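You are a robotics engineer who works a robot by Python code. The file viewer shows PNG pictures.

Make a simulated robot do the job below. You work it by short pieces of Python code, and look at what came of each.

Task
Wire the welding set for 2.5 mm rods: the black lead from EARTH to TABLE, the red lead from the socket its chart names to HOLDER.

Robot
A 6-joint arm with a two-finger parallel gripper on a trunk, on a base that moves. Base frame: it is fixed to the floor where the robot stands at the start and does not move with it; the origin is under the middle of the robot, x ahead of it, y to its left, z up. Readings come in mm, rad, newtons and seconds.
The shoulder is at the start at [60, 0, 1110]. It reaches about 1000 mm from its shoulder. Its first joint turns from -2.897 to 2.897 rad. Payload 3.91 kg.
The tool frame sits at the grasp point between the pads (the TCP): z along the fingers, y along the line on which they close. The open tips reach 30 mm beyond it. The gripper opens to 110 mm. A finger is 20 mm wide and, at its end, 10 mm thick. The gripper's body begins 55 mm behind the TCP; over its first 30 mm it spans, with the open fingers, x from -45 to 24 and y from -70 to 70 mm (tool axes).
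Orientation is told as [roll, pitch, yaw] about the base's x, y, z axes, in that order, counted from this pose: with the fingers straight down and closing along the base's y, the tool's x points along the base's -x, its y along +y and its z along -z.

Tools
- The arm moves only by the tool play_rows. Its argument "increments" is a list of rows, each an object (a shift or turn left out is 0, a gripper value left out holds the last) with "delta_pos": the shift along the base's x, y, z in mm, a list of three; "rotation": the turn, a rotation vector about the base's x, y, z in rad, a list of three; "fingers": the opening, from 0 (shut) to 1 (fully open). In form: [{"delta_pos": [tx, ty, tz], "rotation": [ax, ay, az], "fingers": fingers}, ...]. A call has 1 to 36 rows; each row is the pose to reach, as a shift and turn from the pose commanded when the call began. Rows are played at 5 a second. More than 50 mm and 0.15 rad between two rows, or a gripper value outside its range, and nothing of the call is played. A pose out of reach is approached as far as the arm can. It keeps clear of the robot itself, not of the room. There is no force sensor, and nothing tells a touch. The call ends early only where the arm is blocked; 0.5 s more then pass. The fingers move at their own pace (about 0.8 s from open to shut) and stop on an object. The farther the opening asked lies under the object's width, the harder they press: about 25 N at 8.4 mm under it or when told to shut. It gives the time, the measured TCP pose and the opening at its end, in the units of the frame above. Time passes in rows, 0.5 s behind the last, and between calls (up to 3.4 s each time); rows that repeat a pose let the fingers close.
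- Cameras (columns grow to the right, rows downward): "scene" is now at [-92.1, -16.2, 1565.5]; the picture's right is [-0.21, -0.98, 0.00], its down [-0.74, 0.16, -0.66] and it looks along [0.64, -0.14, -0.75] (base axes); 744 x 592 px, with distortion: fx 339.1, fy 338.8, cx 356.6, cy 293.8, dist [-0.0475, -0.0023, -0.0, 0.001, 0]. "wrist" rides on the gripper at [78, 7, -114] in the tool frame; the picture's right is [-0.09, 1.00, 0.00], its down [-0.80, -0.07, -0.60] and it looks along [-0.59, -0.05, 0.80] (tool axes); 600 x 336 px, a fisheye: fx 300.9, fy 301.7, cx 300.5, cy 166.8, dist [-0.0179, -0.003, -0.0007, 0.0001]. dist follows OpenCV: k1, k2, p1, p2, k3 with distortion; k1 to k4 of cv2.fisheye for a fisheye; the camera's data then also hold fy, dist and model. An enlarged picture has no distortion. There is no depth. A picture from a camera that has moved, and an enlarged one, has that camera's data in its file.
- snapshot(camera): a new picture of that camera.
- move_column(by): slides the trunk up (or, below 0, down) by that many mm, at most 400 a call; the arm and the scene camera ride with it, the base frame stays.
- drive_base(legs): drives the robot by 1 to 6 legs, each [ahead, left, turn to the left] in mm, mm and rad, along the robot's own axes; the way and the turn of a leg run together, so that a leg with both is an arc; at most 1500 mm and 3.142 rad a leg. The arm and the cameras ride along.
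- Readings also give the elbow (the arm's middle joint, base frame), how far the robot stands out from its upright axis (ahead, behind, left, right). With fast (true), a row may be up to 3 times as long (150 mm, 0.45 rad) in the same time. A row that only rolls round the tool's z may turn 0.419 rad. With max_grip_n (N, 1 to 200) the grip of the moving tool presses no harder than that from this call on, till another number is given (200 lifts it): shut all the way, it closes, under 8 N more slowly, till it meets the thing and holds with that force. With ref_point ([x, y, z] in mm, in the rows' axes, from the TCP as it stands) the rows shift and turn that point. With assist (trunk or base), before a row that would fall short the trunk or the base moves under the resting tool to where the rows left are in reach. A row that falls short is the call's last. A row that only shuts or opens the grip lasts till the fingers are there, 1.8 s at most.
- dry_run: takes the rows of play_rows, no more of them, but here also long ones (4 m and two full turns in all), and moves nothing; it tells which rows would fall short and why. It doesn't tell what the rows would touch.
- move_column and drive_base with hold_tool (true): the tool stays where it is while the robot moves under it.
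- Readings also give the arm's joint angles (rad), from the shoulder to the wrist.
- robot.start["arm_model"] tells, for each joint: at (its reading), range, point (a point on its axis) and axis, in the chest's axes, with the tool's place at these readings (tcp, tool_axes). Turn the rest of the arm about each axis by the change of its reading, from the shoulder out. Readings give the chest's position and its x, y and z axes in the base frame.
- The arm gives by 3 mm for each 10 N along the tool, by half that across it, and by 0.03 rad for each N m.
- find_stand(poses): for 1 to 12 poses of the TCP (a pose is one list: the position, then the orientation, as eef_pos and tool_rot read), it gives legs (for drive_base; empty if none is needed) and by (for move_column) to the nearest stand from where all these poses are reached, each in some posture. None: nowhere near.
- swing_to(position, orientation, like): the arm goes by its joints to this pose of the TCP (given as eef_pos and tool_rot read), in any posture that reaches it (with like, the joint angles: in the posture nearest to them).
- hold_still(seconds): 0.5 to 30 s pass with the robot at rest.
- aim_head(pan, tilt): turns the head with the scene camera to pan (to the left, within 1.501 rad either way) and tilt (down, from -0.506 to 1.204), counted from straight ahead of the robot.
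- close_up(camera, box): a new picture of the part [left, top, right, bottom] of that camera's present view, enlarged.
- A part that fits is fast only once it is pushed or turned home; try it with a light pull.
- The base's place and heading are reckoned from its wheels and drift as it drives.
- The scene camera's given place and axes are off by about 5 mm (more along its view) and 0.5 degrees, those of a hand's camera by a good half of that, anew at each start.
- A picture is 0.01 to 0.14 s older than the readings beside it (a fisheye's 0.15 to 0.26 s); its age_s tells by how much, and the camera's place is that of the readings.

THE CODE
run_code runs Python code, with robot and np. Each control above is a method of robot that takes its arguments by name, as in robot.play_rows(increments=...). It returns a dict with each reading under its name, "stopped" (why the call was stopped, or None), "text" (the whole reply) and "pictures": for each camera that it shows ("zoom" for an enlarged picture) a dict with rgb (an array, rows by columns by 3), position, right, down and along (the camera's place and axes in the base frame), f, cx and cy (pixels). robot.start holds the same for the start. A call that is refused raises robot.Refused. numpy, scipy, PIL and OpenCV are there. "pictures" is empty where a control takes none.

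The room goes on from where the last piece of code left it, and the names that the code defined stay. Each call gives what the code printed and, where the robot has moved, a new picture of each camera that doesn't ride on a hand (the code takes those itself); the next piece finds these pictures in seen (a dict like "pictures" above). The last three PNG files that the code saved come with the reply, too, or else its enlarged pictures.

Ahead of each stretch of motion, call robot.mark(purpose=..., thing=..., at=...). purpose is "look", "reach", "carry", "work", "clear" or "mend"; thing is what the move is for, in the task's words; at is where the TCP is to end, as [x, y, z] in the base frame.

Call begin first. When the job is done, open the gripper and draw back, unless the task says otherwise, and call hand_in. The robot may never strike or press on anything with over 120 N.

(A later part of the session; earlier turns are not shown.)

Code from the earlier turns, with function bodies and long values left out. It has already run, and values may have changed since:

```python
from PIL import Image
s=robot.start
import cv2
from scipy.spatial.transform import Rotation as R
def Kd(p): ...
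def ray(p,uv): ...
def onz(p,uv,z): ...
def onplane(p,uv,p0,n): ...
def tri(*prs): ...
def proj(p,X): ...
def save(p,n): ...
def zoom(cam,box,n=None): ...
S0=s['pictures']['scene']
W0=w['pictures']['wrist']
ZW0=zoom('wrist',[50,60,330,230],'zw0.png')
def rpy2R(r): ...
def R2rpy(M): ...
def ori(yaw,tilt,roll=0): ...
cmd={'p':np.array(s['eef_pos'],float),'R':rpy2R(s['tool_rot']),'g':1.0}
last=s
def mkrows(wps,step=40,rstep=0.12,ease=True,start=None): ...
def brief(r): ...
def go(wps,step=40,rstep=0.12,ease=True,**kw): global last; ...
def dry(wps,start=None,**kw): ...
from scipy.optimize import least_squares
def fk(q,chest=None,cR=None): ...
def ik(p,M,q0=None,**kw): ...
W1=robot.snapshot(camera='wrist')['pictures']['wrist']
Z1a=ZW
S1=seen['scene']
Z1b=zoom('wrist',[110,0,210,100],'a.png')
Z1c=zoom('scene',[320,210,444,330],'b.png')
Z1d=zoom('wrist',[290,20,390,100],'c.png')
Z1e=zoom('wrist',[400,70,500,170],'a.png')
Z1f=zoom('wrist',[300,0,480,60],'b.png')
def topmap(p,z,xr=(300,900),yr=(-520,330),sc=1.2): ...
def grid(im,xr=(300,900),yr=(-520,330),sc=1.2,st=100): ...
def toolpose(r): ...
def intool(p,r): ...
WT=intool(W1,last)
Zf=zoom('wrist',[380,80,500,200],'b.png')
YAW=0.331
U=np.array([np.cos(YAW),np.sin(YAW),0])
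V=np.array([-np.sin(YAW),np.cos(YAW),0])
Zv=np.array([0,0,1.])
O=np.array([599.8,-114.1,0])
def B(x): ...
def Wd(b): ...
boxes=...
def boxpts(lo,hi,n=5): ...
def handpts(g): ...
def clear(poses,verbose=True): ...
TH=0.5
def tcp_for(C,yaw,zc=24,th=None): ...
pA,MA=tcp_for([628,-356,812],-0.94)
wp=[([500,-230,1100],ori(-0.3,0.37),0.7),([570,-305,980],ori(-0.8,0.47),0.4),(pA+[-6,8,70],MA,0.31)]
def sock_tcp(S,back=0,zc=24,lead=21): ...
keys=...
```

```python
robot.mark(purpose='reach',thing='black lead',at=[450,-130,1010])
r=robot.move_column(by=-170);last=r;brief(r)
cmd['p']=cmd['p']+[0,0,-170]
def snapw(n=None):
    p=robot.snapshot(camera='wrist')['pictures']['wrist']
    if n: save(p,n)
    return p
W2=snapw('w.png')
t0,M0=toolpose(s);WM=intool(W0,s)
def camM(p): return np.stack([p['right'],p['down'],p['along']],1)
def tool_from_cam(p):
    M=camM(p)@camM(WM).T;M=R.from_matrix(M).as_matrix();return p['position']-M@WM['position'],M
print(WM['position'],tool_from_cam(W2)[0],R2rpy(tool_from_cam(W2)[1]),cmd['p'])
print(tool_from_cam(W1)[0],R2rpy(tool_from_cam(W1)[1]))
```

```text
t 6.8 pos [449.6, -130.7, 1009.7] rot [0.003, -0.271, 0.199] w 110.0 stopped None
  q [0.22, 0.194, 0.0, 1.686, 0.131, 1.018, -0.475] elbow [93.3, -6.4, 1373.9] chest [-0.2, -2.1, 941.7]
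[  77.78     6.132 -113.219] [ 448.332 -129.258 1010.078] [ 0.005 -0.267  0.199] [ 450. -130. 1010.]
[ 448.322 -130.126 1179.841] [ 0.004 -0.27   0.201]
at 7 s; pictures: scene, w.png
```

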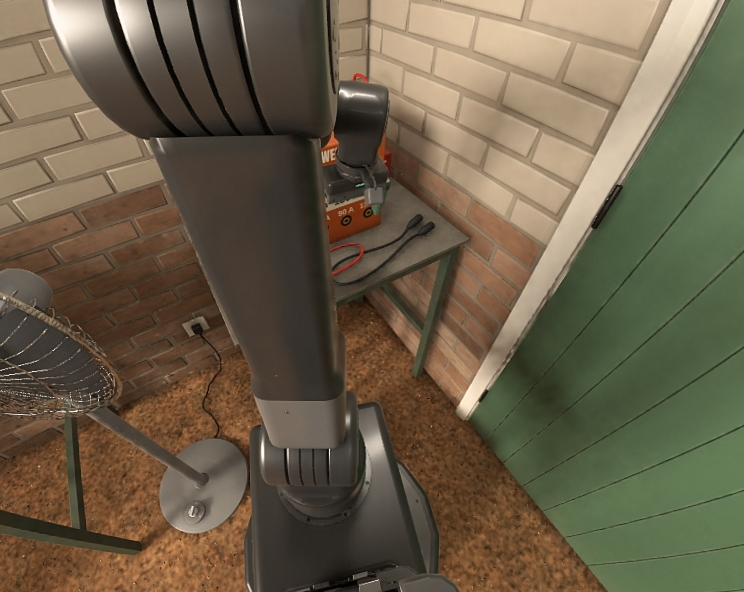

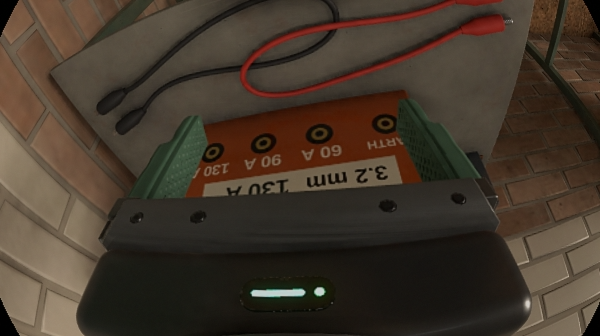

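```python
S2=seen['scene']
Z2a=zoom('wrist',[80,70,160,150],'a.png')
Z2b=zoom('wrist',[440,0,530,60],'b.png')
Z2s=zoom('scene',[325,50,449,250],'c.png')
def ring(p,uv,rad=70,show=None):
    """centre of the brass ring's outer and inner edge near uv"""
    im=p['rgb'].astype(float);hsv=cv2.cvtColor(p['rgb'],cv2.COLOR_RGB2HSV)
    m=((hsv[...,0]>14)&(hsv[...,0]<32)&(hsv[...,1]>110)&(hsv[...,2]>65)).astype(np.uint8)
    yy,xx=np.mgrid[:m.shape[0],:m.shape[1]];m[(xx-uv[0])**2+(yy-uv[1])**2>rad**2]=0
    m=cv2.morphologyEx(m,cv2.MORPH_OPEN,np.ones((2,2),np.uint8),anchor=(0,0)) if False else m
    cs,h=cv2.findContours(m,cv2.RETR_CCOMP,cv2.CHAIN_APPROX_NONE)
    cs=sorted(cs,key=cv2.contourArea,reverse=True)[:2]
    return [cv2.fitEllipse(c) for c in cs if len(c)>5]
obs={}
for n,uv in [('EARTH',(385,123)),('60',(320,133)),('90',(263,143)),('130',(213,151))]:
    p=zoom('wrist',[uv[0]-28,uv[1]-28,uv[0]+28,uv[1]+28]);e=ring(p,(300,300),130);print(n,p['f'],e);obs.setdefault(n,[]).append((p,e[0][0]))
for n,p,uv,rad in [('EARTH',Z1d,(406,257),45),('60',Z1d,(127,315),45),('EARTH',Z1a,(423,222),15),('60',Z1a,(324,243),15),('90',Z1a,(241,260),15),('130',Z1a,(163,277),15),('TABLE',Z1e,(191,294),32)]:
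    e=ring(p,uv,rad);print(n,e);obs.setdefault(n,[]).append((p,e[0][0]))
for n in ['EARTH','60','90','130']:
    x,res=tri(*obs[n]);print(n,x,res,B(x))
```

```text
EARTH 2238.2 [((293.5022888183594, 315.27142333984375), (90.77997589111328, 131.70602416992188), 87.1431884765625), ((293.2984619140625, 313.3935852050781), (53.94907760620117, 79.51481628417969), 86.60111999511719)]
60 2238.2 [((294.16534423828125, 311.8681640625), (87.91343688964844, 124.27229309082031), 76.1700210571289), ((293.5621643066406, 309.9937744140625), (52.69473648071289, 74.00187683105469), 75.65234375)]
90 2238.2 [((308.443115234375, 307.3489074707031), (82.93424987792969, 119.69210815429688), 66.40972137451172), ((308.0421142578125, 305.5351257324219), (49.73173141479492, 71.845703125), 66.9537582397461)]
130 2238.2 [((306.82818603515625, 317.39825439453125), (76.85346221923828, 119.14717864990234), 59.73676300048828), ((306.4189758300781, 316.0221252441406), (46.30366134643555, 71.3864517211914), 59.63568115234375)]
EARTH [((405.6938781738281, 255.80386352539062), (37.74795913696289, 71.11620330810547), 80.42794036865234), ((405.45440673828125, 254.6270294189453), (23.082029342651367, 43.091915130615234), 79.80172729492188)]
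60 [((126.3611068725586, 314.48199462890625), (36.42693328857422, 68.62197875976562), 76.16654968261719), ((126.13994598388672, 313.0804748535156), (22.467382431030273, 41.111209869384766), 75.31336975097656)]
EARTH [((423.7311096191406, 221.7467803955078), (13.168190956115723, 24.7181339263916), 80.1215591430664), ((423.49468994140625, 221.18434143066406), (7.893362522125244, 14.743175506591797), 78.45680236816406)]
60 [((324.3281555175781, 242.65670776367188), (12.281014442443848, 23.896968841552734), 77.21453857421875), ((324.22711181640625, 242.02223205566406), (7.500889778137207, 13.966652870178223), 75.97987365722656)]
90 [((241.53475952148438, 259.8482971191406), (12.245844841003418, 22.589763641357422), 70.22576141357422), ((241.9454345703125, 259.19232177734375), (7.323331356048584, 14.288801193237305), 71.69312286376953)]
130 [((162.70803833007812, 276.2707824707031), (11.72576904296875, 22.64095687866211), 67.67793273925781), ((162.63819885253906, 275.98980712890625), (7.27866268157959, 13.869760513305664), 70.7677230834961)]
TABLE [((190.919921875, 293.6522521972656), (29.398025512695312, 47.987342834472656), 92.50745391845703), ((191.32879638671875, 293.0556945800781), (18.46340560913086, 29.316402435302734), 91.81930541992188)]
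EARTH [565.737 -12.162 853.099] [0.0, 0.1, 0.1] [  0.914 107.475 853.099]
60 [591.617 -86.532 852.249] [0.0, 0.1, 0.1] [  1.221  28.731 852.249]
90 [ 613.849 -151.835  851.905] [0.1, 0.1] [  1.023 -40.252 851.905]
130 [ 636.041 -216.982  851.62 ] [0.0, 0.0] [   0.838 -109.076  851.62 ]
at 7 s; pictures: a.png, b.png, c.png
```

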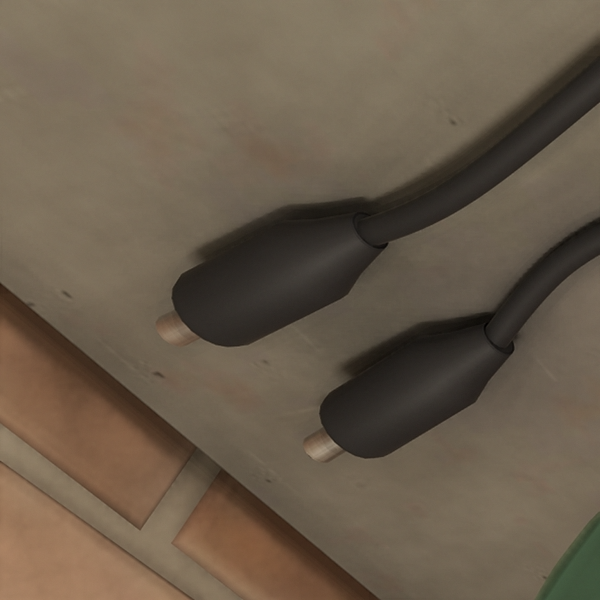

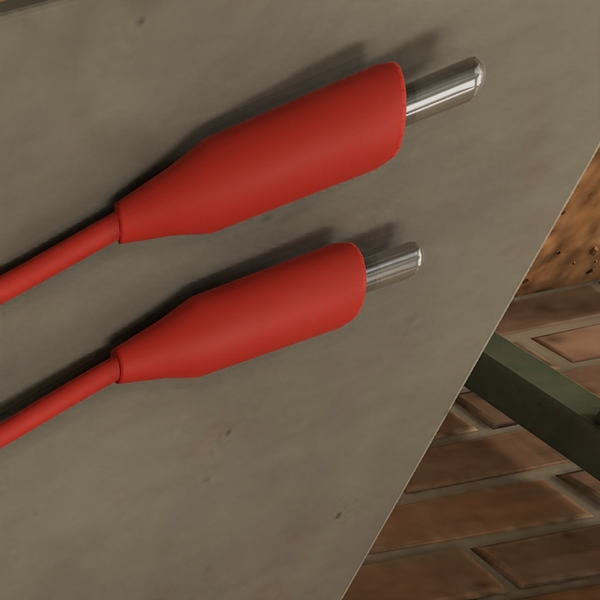

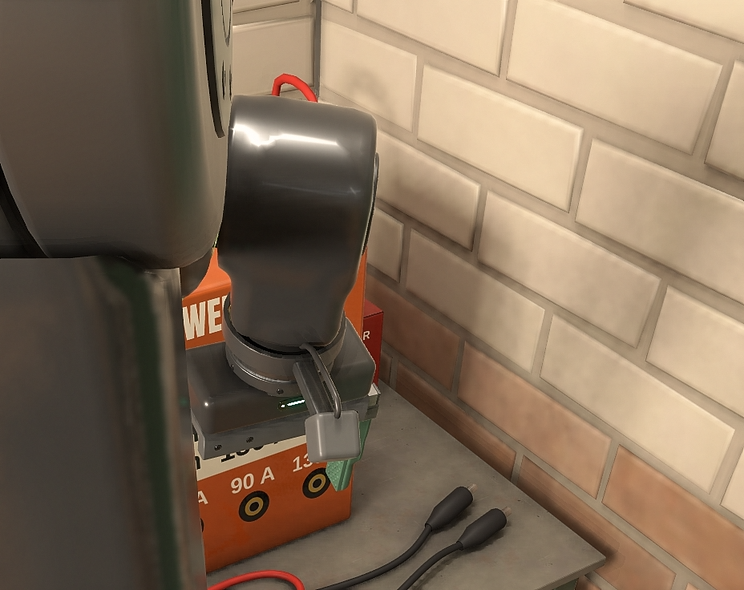

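```python
At,_=tri((Z2a,(314,448)),(Z1b,(314,431)));An,_=tri((Z2a,(499,337)),(Z1b,(438,348)))
Bt,_=tri((Z2a,(168,331)),(Z1b,(229,338)));Bn,_=tri((Z2a,(371,231)),(Z1b,(366,262)))
print('A',At,An,np.linalg.norm(At-An),np.arctan2(*(At-An)[[1,0]]));print('B',Bt,Bn,np.linalg.norm(Bt-Bn),np.arctan2(*(Bt-Bn)[[1,0]]))
print('red2',tri((Z2b,(421,256)),(Z1f,(514,82))),tri((Z2b,(115,366)),(Z1f,(355,153))))
print('red1 neck',tri((Z2b,(118,222)),(Z1f,(346,62))))
print('specks',tri((Z2a,(158,374)),(Z1b,(208,384))),tri((Z2a,(454,122)),(Z1b,(423,188))),tri((Z2b,(338,515)),(Z1f,(441,285))))
for n,uv in [('tip',(421,256)),('front',(364,279)),('cone',(200,336)),('neck',(115,366)),('top',(290,259)),('bot',(310,336)),('pin1',(390,249)),('pin2',(398,279))]:
    print(n,onz(Z2b,uv,812))
```

```text
A [ 648.825 -384.538  811.691] [ 610.242 -324.289  800.585] 72.40190744311232 -1.0012012195643851
B [ 610.659 -407.745  807.132] [ 574.398 -343.095  803.653] 74.20590354297238 -1.059641478469028
red2 (array([410.821, 123.074, 811.098]), [0.5, 0.5]) (array([449.152,  64.589, 800.681]), [0.1, 0.1])
red1 neck (array([415.235,  43.989, 797.26 ]), [0.2, 0.2])
specks (array([ 644.46 , -435.514,  789.109]), [0.4, 0.4]) (array([ 548.981, -318.233,  790.586]), [0.3, 0.3]) (array([475.397, 117.883, 851.274]), [12.3, 12.3])
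tip [410.14  122.345 812.   ]
front [416.848 111.354 812.   ]
cone [435.105  75.988 812.   ]
neck [445.272  56.601 812.   ]
top [414.598  87.028 812.   ]
bot [431.783 107.868 812.   ]
pin1 [409.543 112.414 812.   ]
pin2 [415.847 120.84  812.   ]
at 7 s; pictures: none, as the robot has not moved
```

```python
from scipy.ndimage import map_coordinates,gaussian_filter
def axis(yaw,pit): return np.array([np.cos(yaw)*np.cos(pit),np.sin(yaw)*np.cos(pit),np.sin(pit)])
ANG=np.linspace(0,2*np.pi,48,endpoint=False)
def circles(F,d,prof):
    e1=np.cross(d,[0.01,0.02,1]);e1/=np.linalg.norm(e1);e2=np.cross(d,e1)
    return np.vstack([F+s_*d+r_*(np.outer(np.cos(ANG),e1)+np.outer(np.sin(ANG),e2)) for s_,r_ in prof])
# F: centre of the body's front face; s along the pin's direction
SH=dict(Lp=16.,rp=4.5,Rf=10.5,R1=12.,R2=12.,Lb=40.,Lt=62.,rn=5.5)
def profs(sh): return [(0,sh['Rf']),(-1.5,sh['R1']),(-sh['Lb'],sh['R2']),(-sh['Lt'],sh['rn'])],[(-1,sh['rp']),(sh['Lp']-1.2,sh['rp']),(sh['Lp'],sh['rp']-1.2)]
def hull(p,X):
    uv=proj(p,X);i=cv2.convexHull(uv.astype(np.float32),returnPoints=False)[:,0];return uv[i]
def sdist(H,P):
    E=np.roll(H,-1,0)-H;L=np.linalg.norm(E,axis=1);k=L>1e-6;N=np.stack([E[k,1],-E[k,0]],1)/L[k,None];Hh=H[k]
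    if ((H.mean(0)-Hh)*N).sum(1).mean()>0:N=-N
    return (np.einsum('pk,ek->pe',P,N)-(Hh*N).sum(1)).max(1)
def samples(H,ds=5):
    Hc=np.vstack([H,H[:1]]);c=np.r_[0,np.cumsum(np.linalg.norm(np.diff(Hc,axis=0),axis=1))];t=np.arange(0,c[-1],ds)
    P=np.stack([np.interp(t,c,Hc[:,0]),np.interp(t,c,Hc[:,1])],1);T=np.roll(P,-1,0)-np.roll(P,1,0);N=np.stack([T[:,1],-T[:,0]],1);N/=np.linalg.norm(N,axis=1)[:,None]
    if ((P-H.mean(0))*N).sum(1).mean()<0:N=-N
    return P,N
def feat(p,kind):
    im=gaussian_filter(p['rgb'].astype(float),(1,1,0))
    if kind=='red': return 3*(im[...,0]-im[...,1])/(im.sum(2)+20)*60
    if kind=='black': return -np.log(im.sum(2)+30)*60
    return im
def edges(p,H,kind,rng,excl=(),thr=1.0,mask=None):
    P,N=samples(H);f=feat(p,kind);ts=np.arange(-rng,rng+.01,.5);out=[]
    for a,n in zip(P,N):
        if any(sdist(X,a[None])[0]<3 for X in excl):continue
        if not(3<a[0]<f.shape[1]-3 and 3<a[1]<f.shape[0]-3):continue
        if mask is not None and not mask(a):continue
        L=a+ts[:,None]*n
        if f.ndim==2: g=-np.gradient(map_coordinates(f,[L[:,1],L[:,0]],order=1,mode='nearest'),.5)
        else: g=np.linalg.norm([np.gradient(map_coordinates(f[...,k],[L[:,1],L[:,0]],order=1,mode='nearest'),.5) for k in range(3)],axis=0)
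        i=np.argmax(g*(1-0.3*(ts/rng)**2))
        if 0<i<len(ts)-1 and g[i]>thr: out.append(L[i])
    return np.array(out).reshape(-1,2)
def fitplug(views,x0,kind,free=(),rngs=(14,8,4,3),prior=None,sh=None,masks=None,pin=True,basis=None):
    sh=dict(sh or SH);x=np.r_[x0,[sh[k] for k in free]]
    def un(x):
        s2=dict(sh);s2.update(dict(zip(free,x[5:])));return x[:3],axis(x[3],x[4]),s2
    for rng in rngs:
        F,d,s2=un(x);pb,pp=profs(s2);E=[]
        for j,p in enumerate(views):
            Hb=hull(p,circles(F,d,pb));Hp=hull(p,circles(F,d,pp));Hc=hull(p,circles(F,d,[(-s2['Lt']+6,s2['rn']+2),(-s2['Lt']-15,s2['rn']+1)]))
            m=masks[j] if masks else None
            E.append((edges(p,Hb,kind,rng,[Hc],mask=m),edges(p,Hp,'any',min(rng,6),[Hb],thr=3,mask=m) if pin else np.zeros((0,2))))
        def f(x):
            F,d,s2=un(x);pb,pp=profs(s2);r_=[]
            for p,(eb,ep) in zip(views,E):
                k=np.linalg.norm(F-p['position'])/p['f']*4
                if len(eb):r_.append(k*sdist(hull(p,circles(F,d,pb)),eb))
                if len(ep):r_.append(k*0.7*sdist(hull(p,circles(F,d,pp)),ep))
            r_.append((x[5:]-np.array([sh[k] for k in free]))*0.2)
            if prior: r_.append(prior(F,d))
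            return np.concatenate(r_)
        o=least_squares(f,x,loss='soft_l1',f_scale=0.5,x_scale=np.r_[1,1,1,.02,.02,np.ones(len(free))],diff_step=None);x=o.x
    F,d,s2=un(x);print('F',F,'yaw,pitch',x[3:5],'rms mm',round(float(np.sqrt(np.mean(o.fun**2))/4),3),{k:round(float(s2[k]),2) for k in free})
    return x[:5],s2,E
def draw(p,x,sh=None,E=None):
    im=p['rgb'].copy();pb,pp=profs(sh or SH);d=axis(x[3],x[4])
    for pr in(pb,pp):cv2.polylines(im,[(hull(p,circles(x[:3],d,pr))*8).astype(np.int32)],True,(0,255,0),1,cv2.LINE_AA,3)
    if E is not None:
        for e in np.vstack(E):cv2.circle(im,(int(round(e[0])),int(round(e[1]))),1,(0,200,255),-1)
    return im
xr2,shr,E=fitplug([Z2b,Z1f],[419,110,808,2.15,0.14],'red',free=('Lp','rp','Rf','R1','R2','Lb','Lt','rn'))
Image.fromarray(np.hstack([draw(Z2b,xr2,shr,E[0]),draw(Z1f,xr2,shr,E[1])])).save('a.png')
```

```text
F [418.759 110.294 808.691] yaw,pitch [2.12  0.099] rms mm 0.224 {'Lp': 15.74, 'rp': 1.68, 'Rf': 9.7, 'R1': 10.76, 'R2': 11.13, 'Lb': 35.41, 'Lt': 61.51, 'rn': 3.36}
at 7 s; pictures: a.png
```

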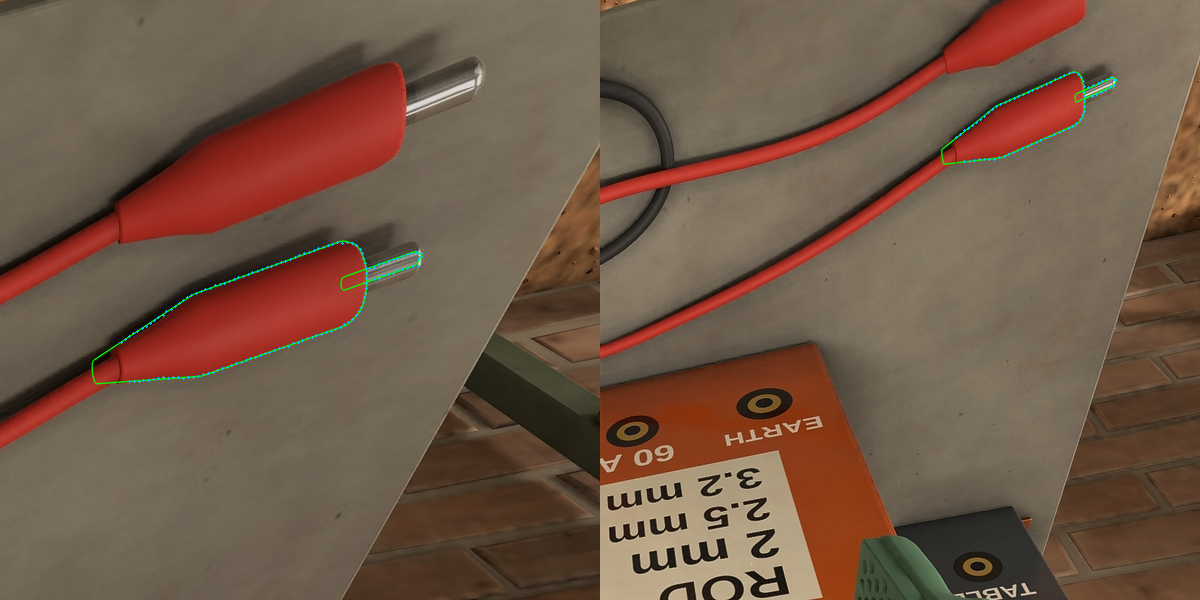

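```python
SH=dict(Lp=16.,rp=4.0,Rf=10.,R1=11.,R2=11.,Lb=35.4,Lt=55.5,rn=4.8)
xr2,_,E=fitplug([Z2b,Z1f],xr2,'red',pin=False)
xA,_,EA=fitplug([Z2a,Z1b],[640,-371,809,-1.0,0.12],'black',pin=False,rngs=(8,5,3))
xB,_,EB=fitplug([Z2a,Z1b],[603,-394,806,-1.06,0.08],'black',pin=False,rngs=(8,5,3))
a=draw(Z2a,xA,SH,EA[0]);a=draw(dict(Z2a,rgb=a),xB,SH,EB[0]);b=draw(Z1b,xA,SH,EA[1]);b=draw(dict(Z1b,rgb=b),xB,SH,EB[1])
Image.fromarray(np.hstack([a,b])).save('a.png')
```

```text
F [418.972 110.235 808.361] yaw,pitch [2.113 0.085] rms mm 0.262 {}
F [ 641.548 -372.28   809.623] yaw,pitch [-1.01  0.24] rms mm 0.62 {}
F [ 602.105 -392.816  808.415] yaw,pitch [-1.064  0.205] rms mm 0.73 {}
at 7 s; pictures: a.png
```

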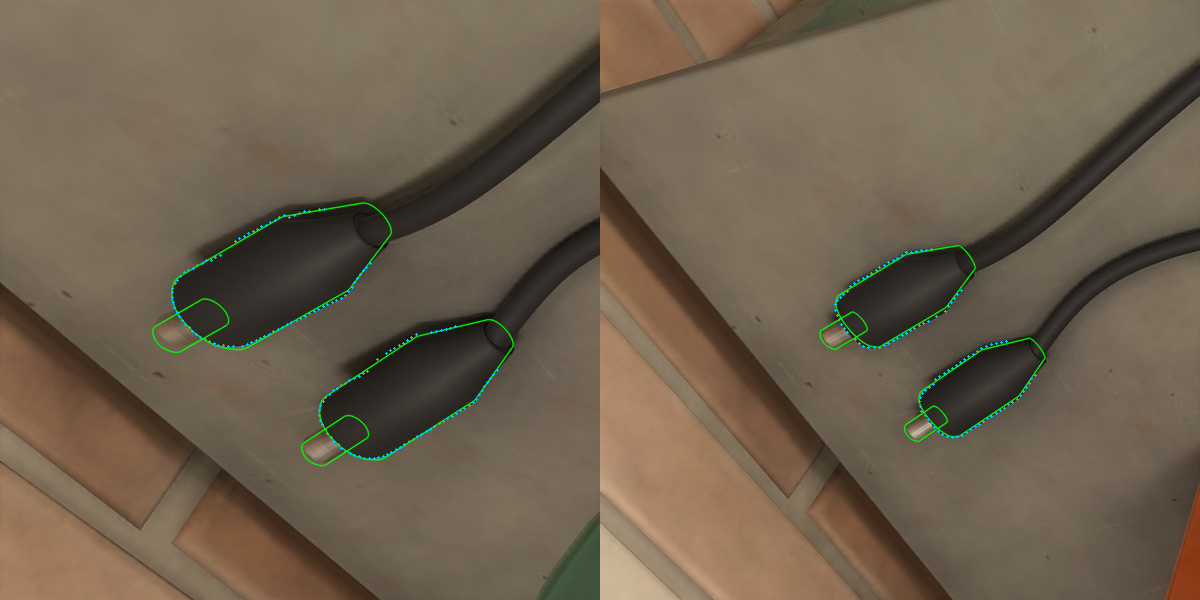

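```python
boxes={'welder':([0,-148,790],[330,148,1072]),'table':([160,195,790],[260,297,915]),'holder':([160,-297,790],[260,-195,915]),'wall':([-600,-500,0],[600,-345,2500]),'bench':([-178,-335,770],[370,335,792])}
pA,MA=tcp_for([630.5,-354.7,805],-1.0,24,0.57);print(pA)
pre=pA+[-8,12,55]
wp=[([495,-225,985],ori(-0.3,0.4),0.7),([565,-300,930],ori(-0.8,0.52),0.42),(pre,MA,0.30)]
clear(mkrows(wp+[(pA,MA)])[1])
robot.mark(purpose='reach',thing='black lead',at=pA.tolist())
r=go(wp)
W3=snapw('w.png');print(proj(W3,[[641,-372,808],[602,-393,808]]))
```

```text
[ 623.502 -343.802  825.206]
{('fing', 'welder'): (41.1, 11), ('fing', 'bench'): (2.6, 13), ('body', 'welder'): (9.0, 13), ('wrist', 'welder'): (21.6, 12), ('fore', 'welder'): (20.5, 13)} q end [ 0.378  0.891  0.     1.45  -0.813  0.449  1.304] 0.0
t 10.4 pos [615.6, -332.6, 879.2] rot [0.003, -0.569, -1.004] w 33.2 stopped None
  q [0.358, 0.785, 0.0, 1.449, -0.682, 0.539, 1.175] elbow [308.9, -95.0, 1282.4] chest [1.1, -0.4, 941.8]
[[300.632  91.007]
 [238.607  94.611]]
at 10 s; pictures: scene, w.png
```

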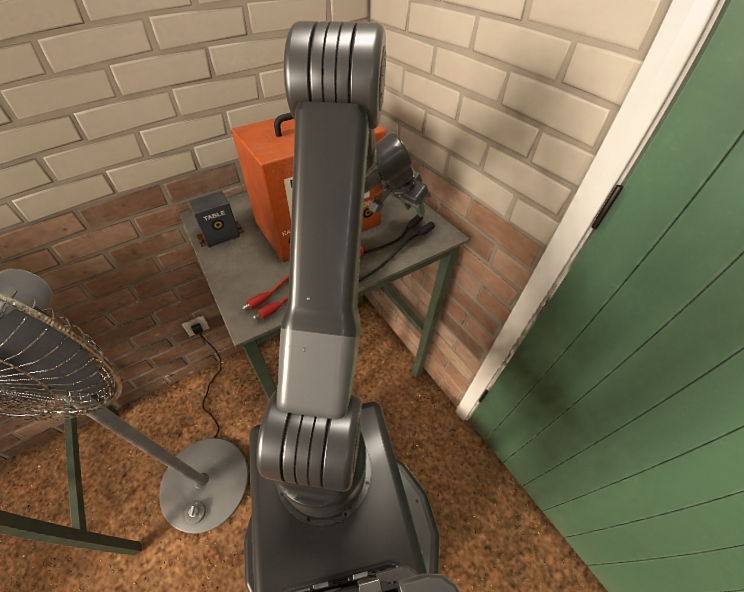

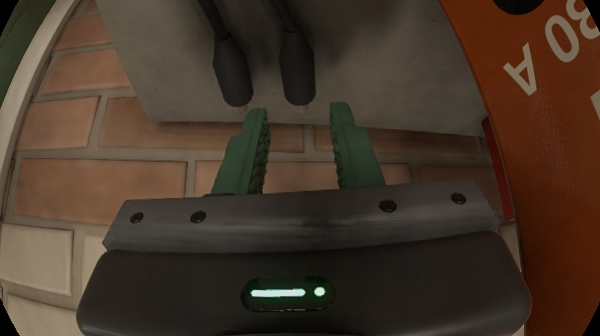

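```python
S3=seen['scene']
Z3=zoom('wrist',[205,10,355,160])
def bright(p,k=2.0): return np.clip(p['rgb'].astype(float)*k,0,255).astype(np.uint8)
Z3a=zoom('wrist',[255,25,345,120])
Image.fromarray(np.hstack([bright(Z3),draw(dict(Z3a,rgb=bright(Z3a)),xA)])).save('a.png')
Z3s=zoom('scene',[180,170,330,330],'b.png')
Z3h=zoom('wrist',[420,60,560,240]);Image.fromarray(bright(Z3h)).save('c.png')
```

```text
at 10 s; pictures: a.png, b.png, c.png
```

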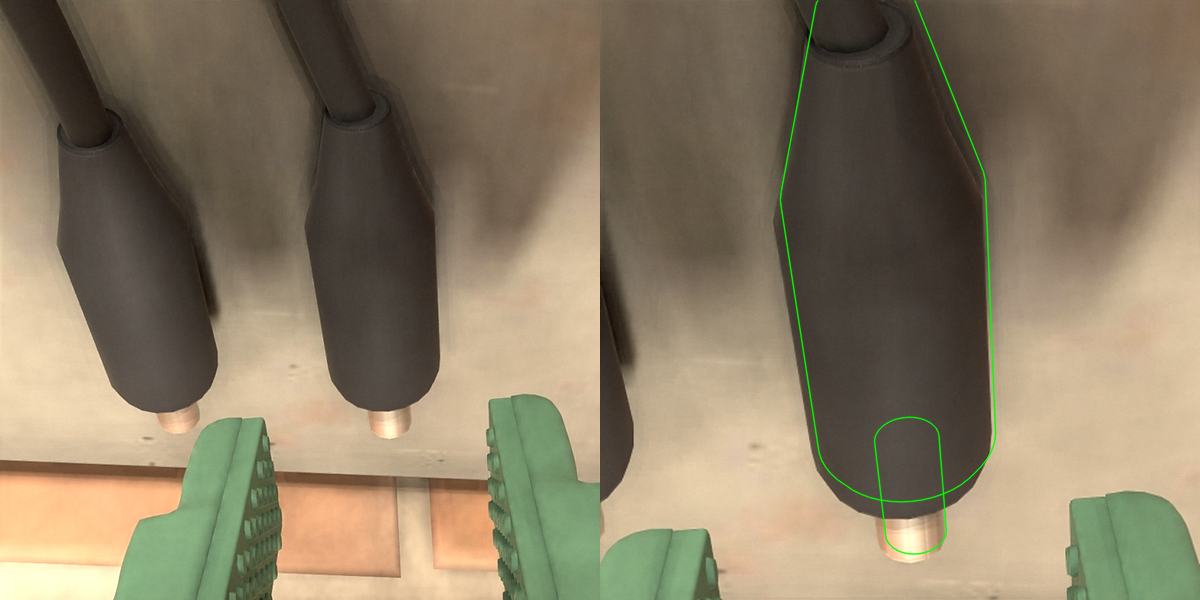

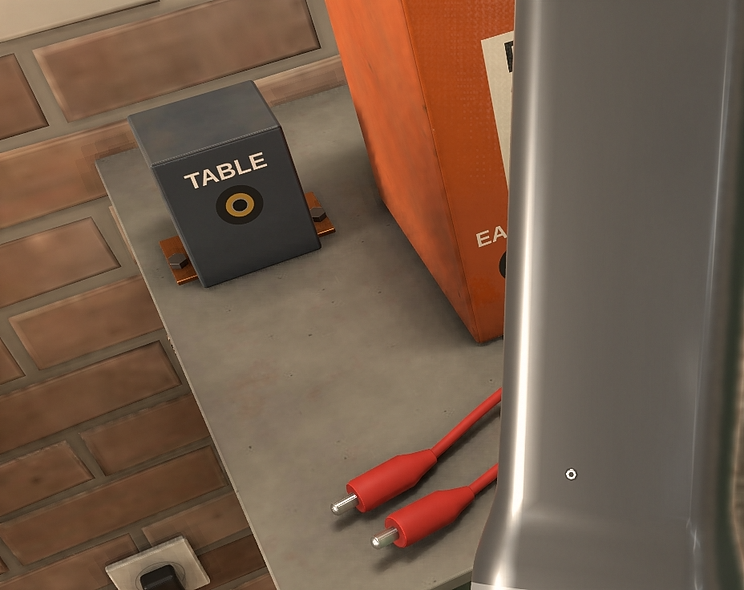

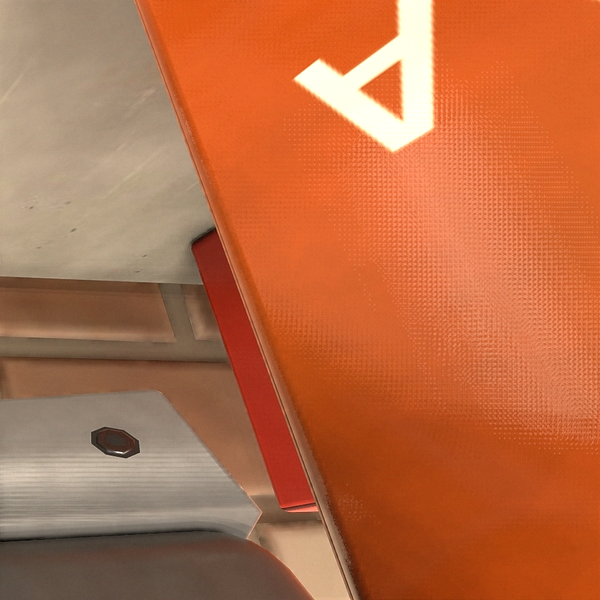

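```python
print('A neck',tri((Z2a,(499,337)),(Z1b,(438,348)),(Z3,(356,111))))
print('B neck',tri((Z2a,(371,231)),(Z1b,(366,262)),(Z3,(90,131))))
print('A tip',tri((Z2a,(316,447)),(Z1b,(316,430)),(Z3,(390,423))))
print(proj(Z3,[[644.46,-435.514,789.109]]))
print('speck',tri((Z2a,(158,374)),(Z1b,(208,384)),(Z3,(147,439))))
def mk_low(p,x): # keep the shadow side out
    d=axis(x[3],x[4]);a,b=proj(p,[x[:3],x[:3]-50*d]);n=np.array([(b-a)[1],-(b-a)[0]]);n/=np.linalg.norm(n)
    if n[1]<0:n=-n
    t=(b-a)/np.linalg.norm(b-a)
    return lambda q:((q-a)@n>0) or ((q-a)@t<0)
x0=np.array([641.5,-372.5,809.5,-1.0,0.12])
xA,sA,EA=fitplug([Z2a,Z1b,Z3a],x0,'black',pin=False,rngs=(12,8,5,3),masks=[mk_low(Z2a,x0),mk_low(Z1b,x0),lambda q:q[1]>200])
x0=np.array([602,-393,808,-1.06,0.1])
xB,sB,EB=fitplug([Z2a,Z1b,Z3],x0,'black',pin=False,rngs=(12,8,5,3),masks=[mk_low(Z2a,x0),mk_low(Z1b,x0),lambda q:q[0]<120 or q[1]>340])
Image.fromarray(np.hstack([draw(dict(Z2a,rgb=draw(Z2a,xA,SH,EA[0])),xB,SH,EB[0]),draw(dict(Z3a,rgb=bright(Z3a)),xA,SH,EA[2]),draw(dict(Z3,rgb=bright(Z3)),xB,SH,EB[2])])).save('a.png')
```

```text
A neck (array([ 610.138, -324.333,  801.861]), [0.9, 0.7, 1.6])
B neck (array([ 574.892, -343.577,  803.895]), [0.7, 0.7, 1.4])
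A tip (array([ 646.249, -381.821,  815.105]), [1.3, 0.5, 1.3])
[[276.762 433.321]]
speck (array([ 611.312, -406.976,  823.255]), [2.7, 10.9, 10.4])
F [ 640.292 -371.362  812.068] yaw,pitch [-1.008  0.22 ] rms mm 0.332 {}
F [ 602.265 -393.402  808.114] yaw,pitch [-1.07   0.096] rms mm 0.455 {}
at 10 s; pictures: a.png
```

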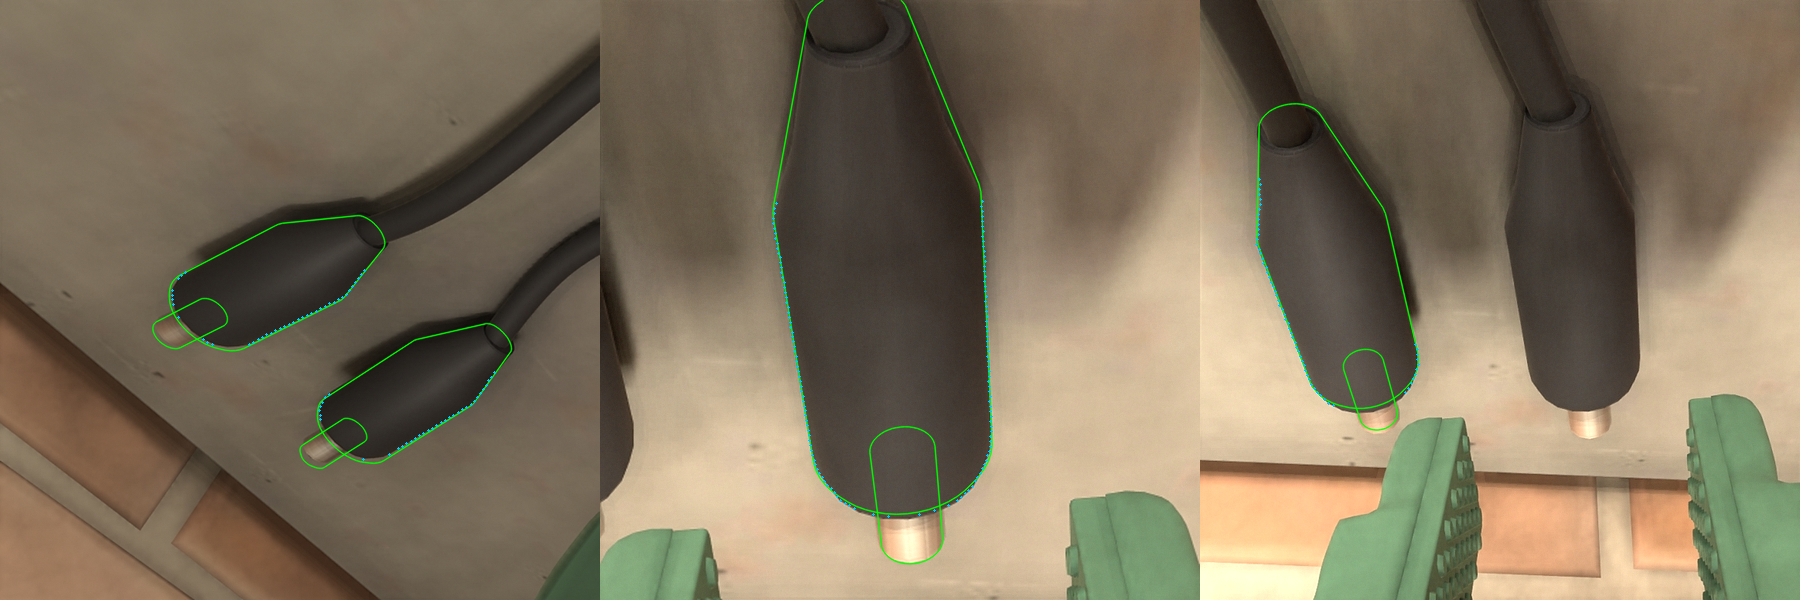

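```python
def nomtool(p):
    """picture with its camera put at the mount's place in tool axes"""
    q=dict(p);q['position']=WM['position'].copy()
    for k in('right','down','along'):q[k]=WM[k]
    return q
def shifted(p,dy): q=nomtool(p);q['position']=q['position']+[0,dy,0];return q
# corner of each finger: y = +-(w/2)+c
xl,rl=tri((shifted(Z1a,55),(102,357)),(shifted(Z3,16.6),(263,419)))
xr,rr=tri((shifted(Zf,-55),(82,166)),(shifted(Z3,-16.6),(489,400)))
print(xl,rl,xr,rr)
for nm,p,uv in [('L open',Z1a,(102,357)),('L',Z3,(263,419)),('R',Z3,(489,400)),('R open',Zf,(82,166))]:
    print(nm,onplane(nomtool(p),uv,[0,0,30],[0,0,1]))
t3,M3=tool_from_cam(W3);print(t3,R2rpy(M3),cmd['p'])
dA=axis(xA[3],xA[4]);print('plug in tool',M3.T@(xA[:3]-t3),M3.T@dA,'B',M3.T@(xB[:3]-t3),M3.T@(xB[:3]-35*axis(xB[3],xB[4])-t3))
Zt=zoom('wrist',[230,90,370,200]);Image.fromarray(bright(Zt,1.6)).resize((1000,1000),Image.LANCZOS).save('a.png')
```

```text
[ 9.145 -2.386 35.169] [0.0, 0.0] [ 9.744 -0.607 33.926] [0.0, 0.0]
L open [ 11.558 -55.169  30.   ]
L [ 11.513 -18.112  30.   ]
R [11.593 15.729 30.   ]
R open [11.525 53.109 30.   ]
[ 615.681 -330.838  878.579] [ 0.003 -0.566 -1.004] [ 615.502 -331.802  880.206]
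plug in tool [-4.314 -1.234 81.556] [-0.941 -0.005  0.339] B [ -0.644 -45.155  83.786] [ 30.484 -42.811  67.957]
at 10 s; pictures: a.png
```

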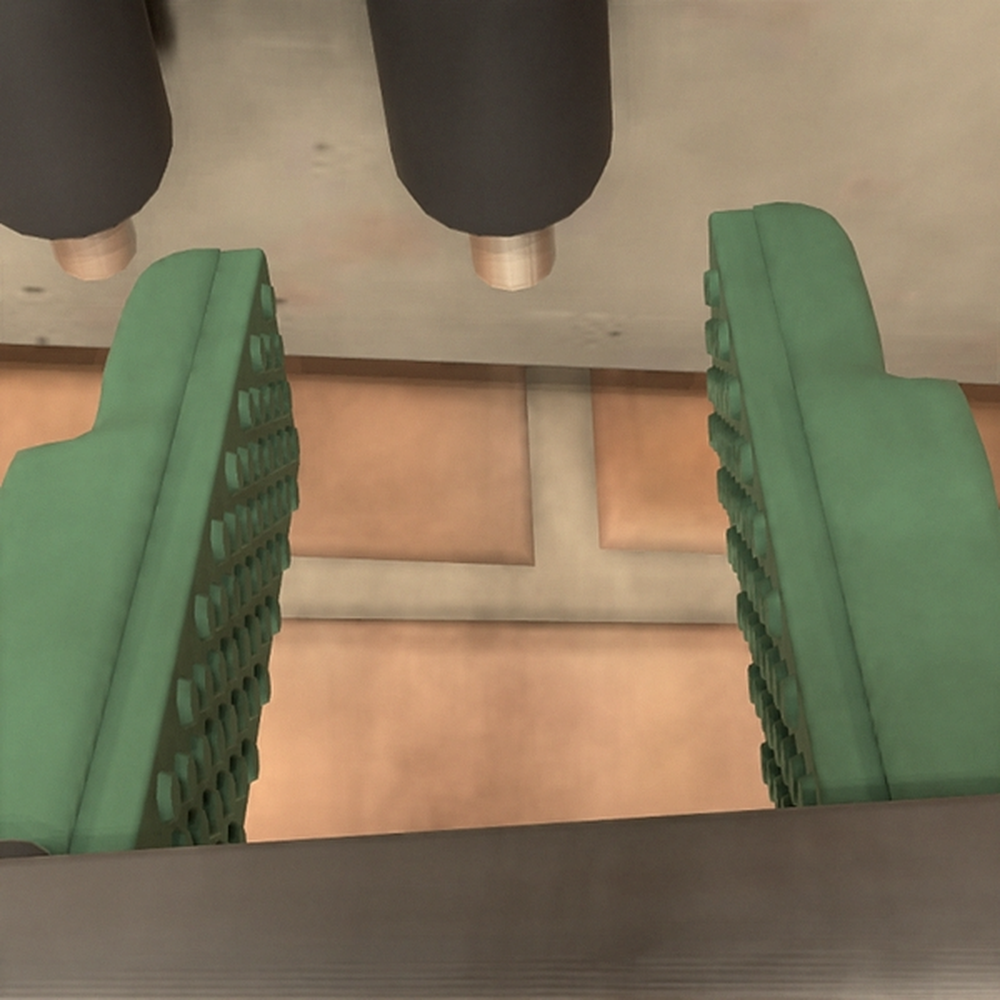

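```python
DEL=np.array([0.6,1.4,-4.5])
def cor(p):
    if p.get('cor'): return p
    q=dict(p);t,M=tool_from_cam(p);q['tool']=(t,M);q['position']=p['position']+M@DEL;q['cor']=True;return q
def wz(box): return cor(zoom('wrist',box))
x0=xA.copy()
xAc,_,EA=fitplug([cor(Z2a),cor(Z1b),cor(Z3a)],x0+[-2,3,3,0,0],'black',pin=False,rngs=(12,8,5,3),masks=[mk_low(Z2a,x0),mk_low(Z1b,x0),lambda q:q[1]>200])
x0=xB.copy()
xBc,_,EB=fitplug([cor(Z2a),cor(Z1b),cor(Z3)],x0+[-2,3,3,0,0],'black',pin=False,rngs=(12,8,5,3),masks=[mk_low(Z2a,x0),mk_low(Z1b,x0),lambda q:q[0]<120 or q[1]>340])
print('A neck',tri((cor(Z2a),(499,337)),(cor(Z1b),(438,348)),(cor(Z3),(356,111))))
print('B neck',tri((cor(Z2a),(371,231)),(cor(Z1b),(366,262)),(cor(Z3),(90,131))))
xA1,_,E1=fitplug([cor(Z3a)],xAc,'black',pin=False,rngs=(5,3),masks=[lambda q:q[1]>200 or q[0]<250])
SK={n:tri(*[(cor(p),uv) for p,uv in obs[n]])[0] for n in ['EARTH','60','90','130']};print(SK)
for x in (xAc,xBc,xA1):
    d=axis(x[3],x[4]);print('table z',(x[:3]-35.4*d)[2]-11*np.cos(x[4]),'in tool',M3.T@(x[:3]-t3),M3.T@d)
```

```text
F [ 642.314 -373.318  810.612] yaw,pitch [-1.011  0.192] rms mm 0.211 {}
F [ 602.786 -394.485  808.521] yaw,pitch [-1.069  0.091] rms mm 0.29 {}
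A neck (array([ 611.69 , -325.419,  800.994]), [0.3, 1.2, 1.3])
B neck (array([ 575.219, -344.4  ,  804.07 ]), [0.3, 1.0, 0.9])
F [ 640.267 -368.873  814.391] yaw,pitch [-1.009  0.162] rms mm 0.069 {}
{'EARTH': array([563.688, -11.181, 857.335]), '60': array([589.561, -85.541, 856.488]), '90': array([ 611.791, -150.832,  856.142]), '130': array([ 633.985, -215.97 ,  855.852])}
table z 793.0580603352485 in tool [-5.841 -0.587 84.255] [-0.931 -0.008  0.366]
table z 794.3512580016479 in tool [ -1.87  -45.298  84.083] [-0.887 -0.066  0.456]
table z 797.8389857406665 in tool [-3.777  0.09  78.466] [-0.919 -0.007  0.394]
at 10 s; pictures: none, as the robot has not moved
```

```python
pA,MA=tcp_for([630.3,-353.5,808.7],-1.01,24.5,0.66)
lat=MA[:,1];pA=pA+lat*((cmd['p']-t3)@lat)+[0,0,0.8];print(pA)
wp=[(pA+[-1,2,20],MA,0.29),(pA,MA,0.29)]
clear(mkrows(wp,step=18)[1])
r=go(wp,step=18)
W4=cor(snapw());Z4=wz([230,40,370,180]);print(W4['tool'][0])
Image.fromarray(np.hstack([draw(dict(Z4,rgb=bright(Z4)),xAc),bright(Z4)])).save('a.png')
```

```text
[ 621.748 -341.133  828.855]
{('fing', 'welder'): (40.2, 0), ('fing', 'bench'): (7.0, 4), ('body', 'welder'): (8.3, 2), ('wrist', 'welder'): (21.0, 4), ('fore', 'welder'): (23.6, 4)} q end [ 0.396  0.878  0.     1.538 -1.178  0.393  1.657] 0.0
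t 12.0 pos [622.2, -341.8, 830.6] rot [0.0, -0.664, -1.006] w 32.4 stopped None
  q [0.398, 0.878, 0.0, 1.538, -1.187, 0.389, 1.66] elbow [336.7, -116.7, 1254.5] chest [0.7, -0.3, 941.9]
[ 621.657 -339.218  830.383]
at 12 s; pictures: scene, a.png
```

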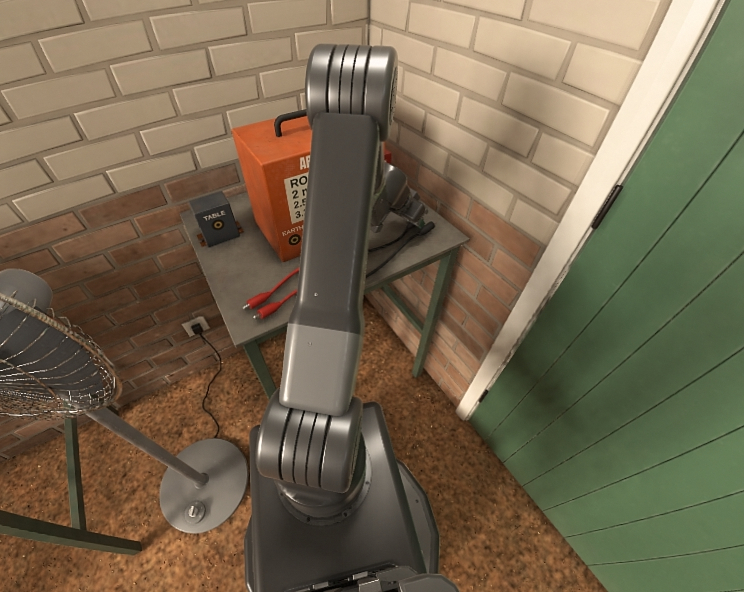

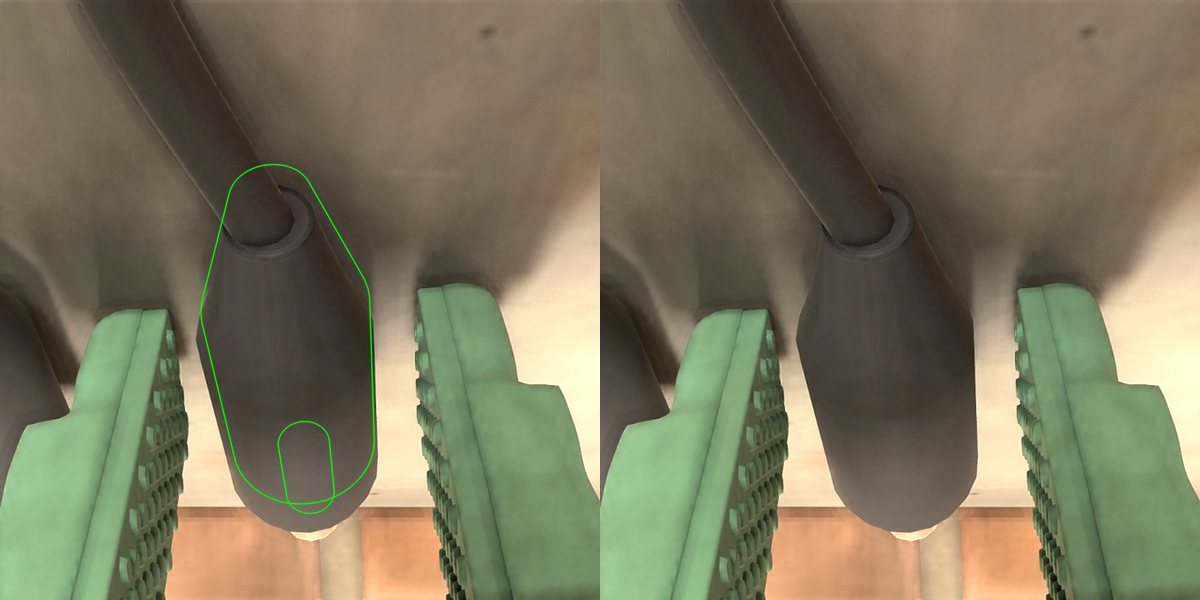

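```python
print('A neck',tri((cor(Z3),(356,111)),(Z4,(269,222))),tri((cor(Z2a),(499,337)),(cor(Z3),(356,111)),(Z4,(269,222))))
x4,_,E4=fitplug([Z4],xA1,'black',pin=False,rngs=(10,5,3),masks=[lambda q:q[1]>325])
x34,s34,E34=fitplug([Z4,cor(Z3a)],xA1,'black',pin=False,rngs=(10,5,3),masks=[lambda q:q[1]>325,lambda q:q[1]>200 or q[0]<250],free=('R1','R2','Rf'))
t4,M4=W4['tool']
for x in (x4,x34):
    d=axis(x[3],x[4]);print('table z',(x[:3]-35.4*d)[2]-11*np.cos(x[4]),'in tool',M4.T@(x[:3]-t4),M4.T@d)
Image.fromarray(np.hstack([draw(dict(Z4,rgb=bright(Z4)),x4,SH,E4[0]),draw(dict(Z4,rgb=bright(Z4)),x34,s34,E34[0])])).save('a.png')
```

```text
A neck (array([ 609.894, -320.974,  807.642]), [0.1, 0.1]) (array([ 611.315, -324.645,  803.688]), [1.6, 0.7, 1.4])
F [ 639.82  -369.13   816.195] yaw,pitch [-1.008  0.174] rms mm 0.084 {}
F [ 637.697 -364.628  817.594] yaw,pitch [-1.013  0.089] rms mm 0.179 {'R1': 10.68, 'R2': 10.61, 'Rf': 10.21}
table z 799.2237616109442 in tool [-18.856  -0.773  32.707] [-0.883 -0.005  0.469]
table z 803.4947042941715 in tool [-15.823  -0.142  28.567] [-0.84  -0.01   0.543]
at 12 s; pictures: a.png
```

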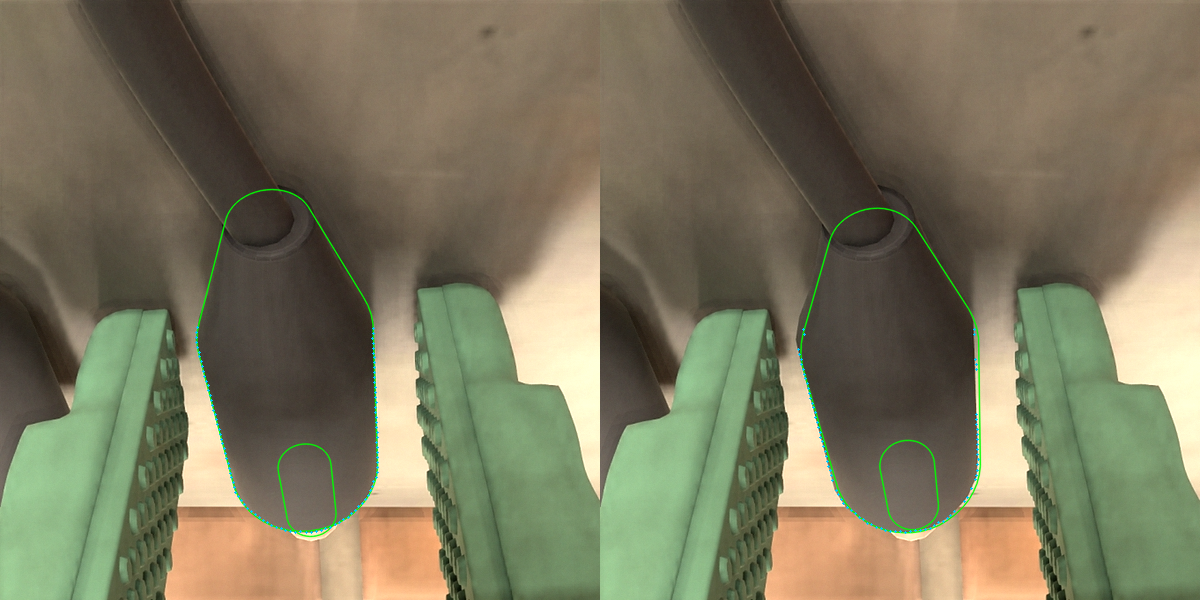

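```python
boxes['bench']=([-178,-335,770],[370,335,800])
def grip(g,n=1,dp=(0,0,0),**kw):
    global last
    rows=[{'delta_pos':list(map(float,dp)),'fingers':g}]*n
    r=robot.play_rows(increments=rows,**kw);last=r;cmd['g']=g;cmd['p']=cmd['p']+np.array(dp,float);brief(r);return r
r=grip(0.0,3,(0,0,2.5))
Z5=wz([230,40,370,180])
x5,_,E5=fitplug([Z5],x4,'black',pin=False,rngs=(10,5,3),masks=[lambda q:q[1]>400])
t5,M5=Z5['tool'];print(t5,'in tool',M5.T@(x5[:3]-t5),M5.T@axis(x5[3],x5[4]))
Image.fromarray(np.hstack([draw(dict(Z5,rgb=bright(Z5)),x5,SH,E5[0]),bright(Z5)])).save('a.png')
```

```text
t 12.9 pos [622.7, -342.3, 830.6] rot [0.0, -0.661, -1.005] w 20.5 stopped None
  q [0.396, 0.878, 0.0, 1.536, -1.175, 0.391, 1.648] elbow [336.7, -116.7, 1254.5] chest [1.0, -0.4, 941.7]
F [ 633.251 -357.541  822.479] yaw,pitch [-1.046  0.608] rms mm 0.188 {}
[ 623.021 -339.642  829.261] in tool [-12.122  -0.989  17.975] [-0.998 -0.035  0.051]
at 13 s; pictures: scene, a.png
```

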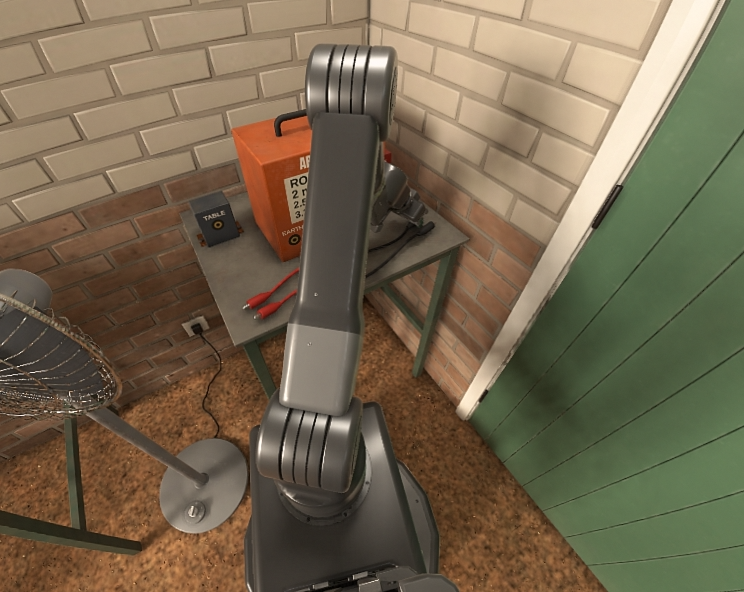

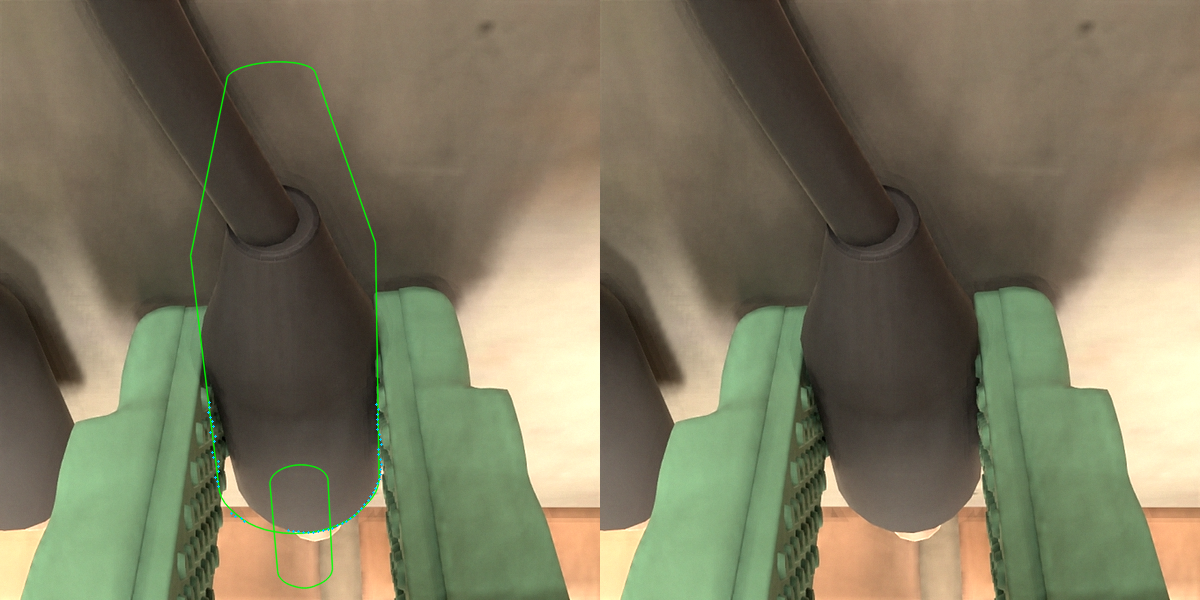

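```python
wp=[(cmd['p']+[-8,-4,45],MA),([560,-385,1000],ori(-0.85,0.6)),([480,-410,1170],ori(-0.55,0.5))]
clear(mkrows(wp)[1]);d=dry(wp)
if 'every row' in d['text']:
    robot.mark(purpose='carry',thing='black lead',at=[480,-410,1170])
    r=go(wp)
    W6=cor(snapw('w.png'));Z6s=zoom('scene',[230,160,480,360],'a.png')
```

```text
{('fing', 'bench'): (14.3, 0), ('body', 'welder'): (11.1, 0), ('wrist', 'welder'): (23.6, 0), ('fore', 'welder'): (26.2, 0)} q end [ 0.685  0.398  0.     1.04   0.069  1.206 -0.143] 0.0
12 every row is in reach
t 15.7 pos [478.7, -411.8, 1168.4] rot [0.0, -0.501, -0.548] w 20.5 stopped None
  q [0.688, 0.401, 0.0, 1.038, 0.072, 1.206, -0.15] elbow [155.3, -76.7, 1360.9] chest [0.6, -1.4, 942.4]
at 16 s; pictures: scene, w.png, a.png
```

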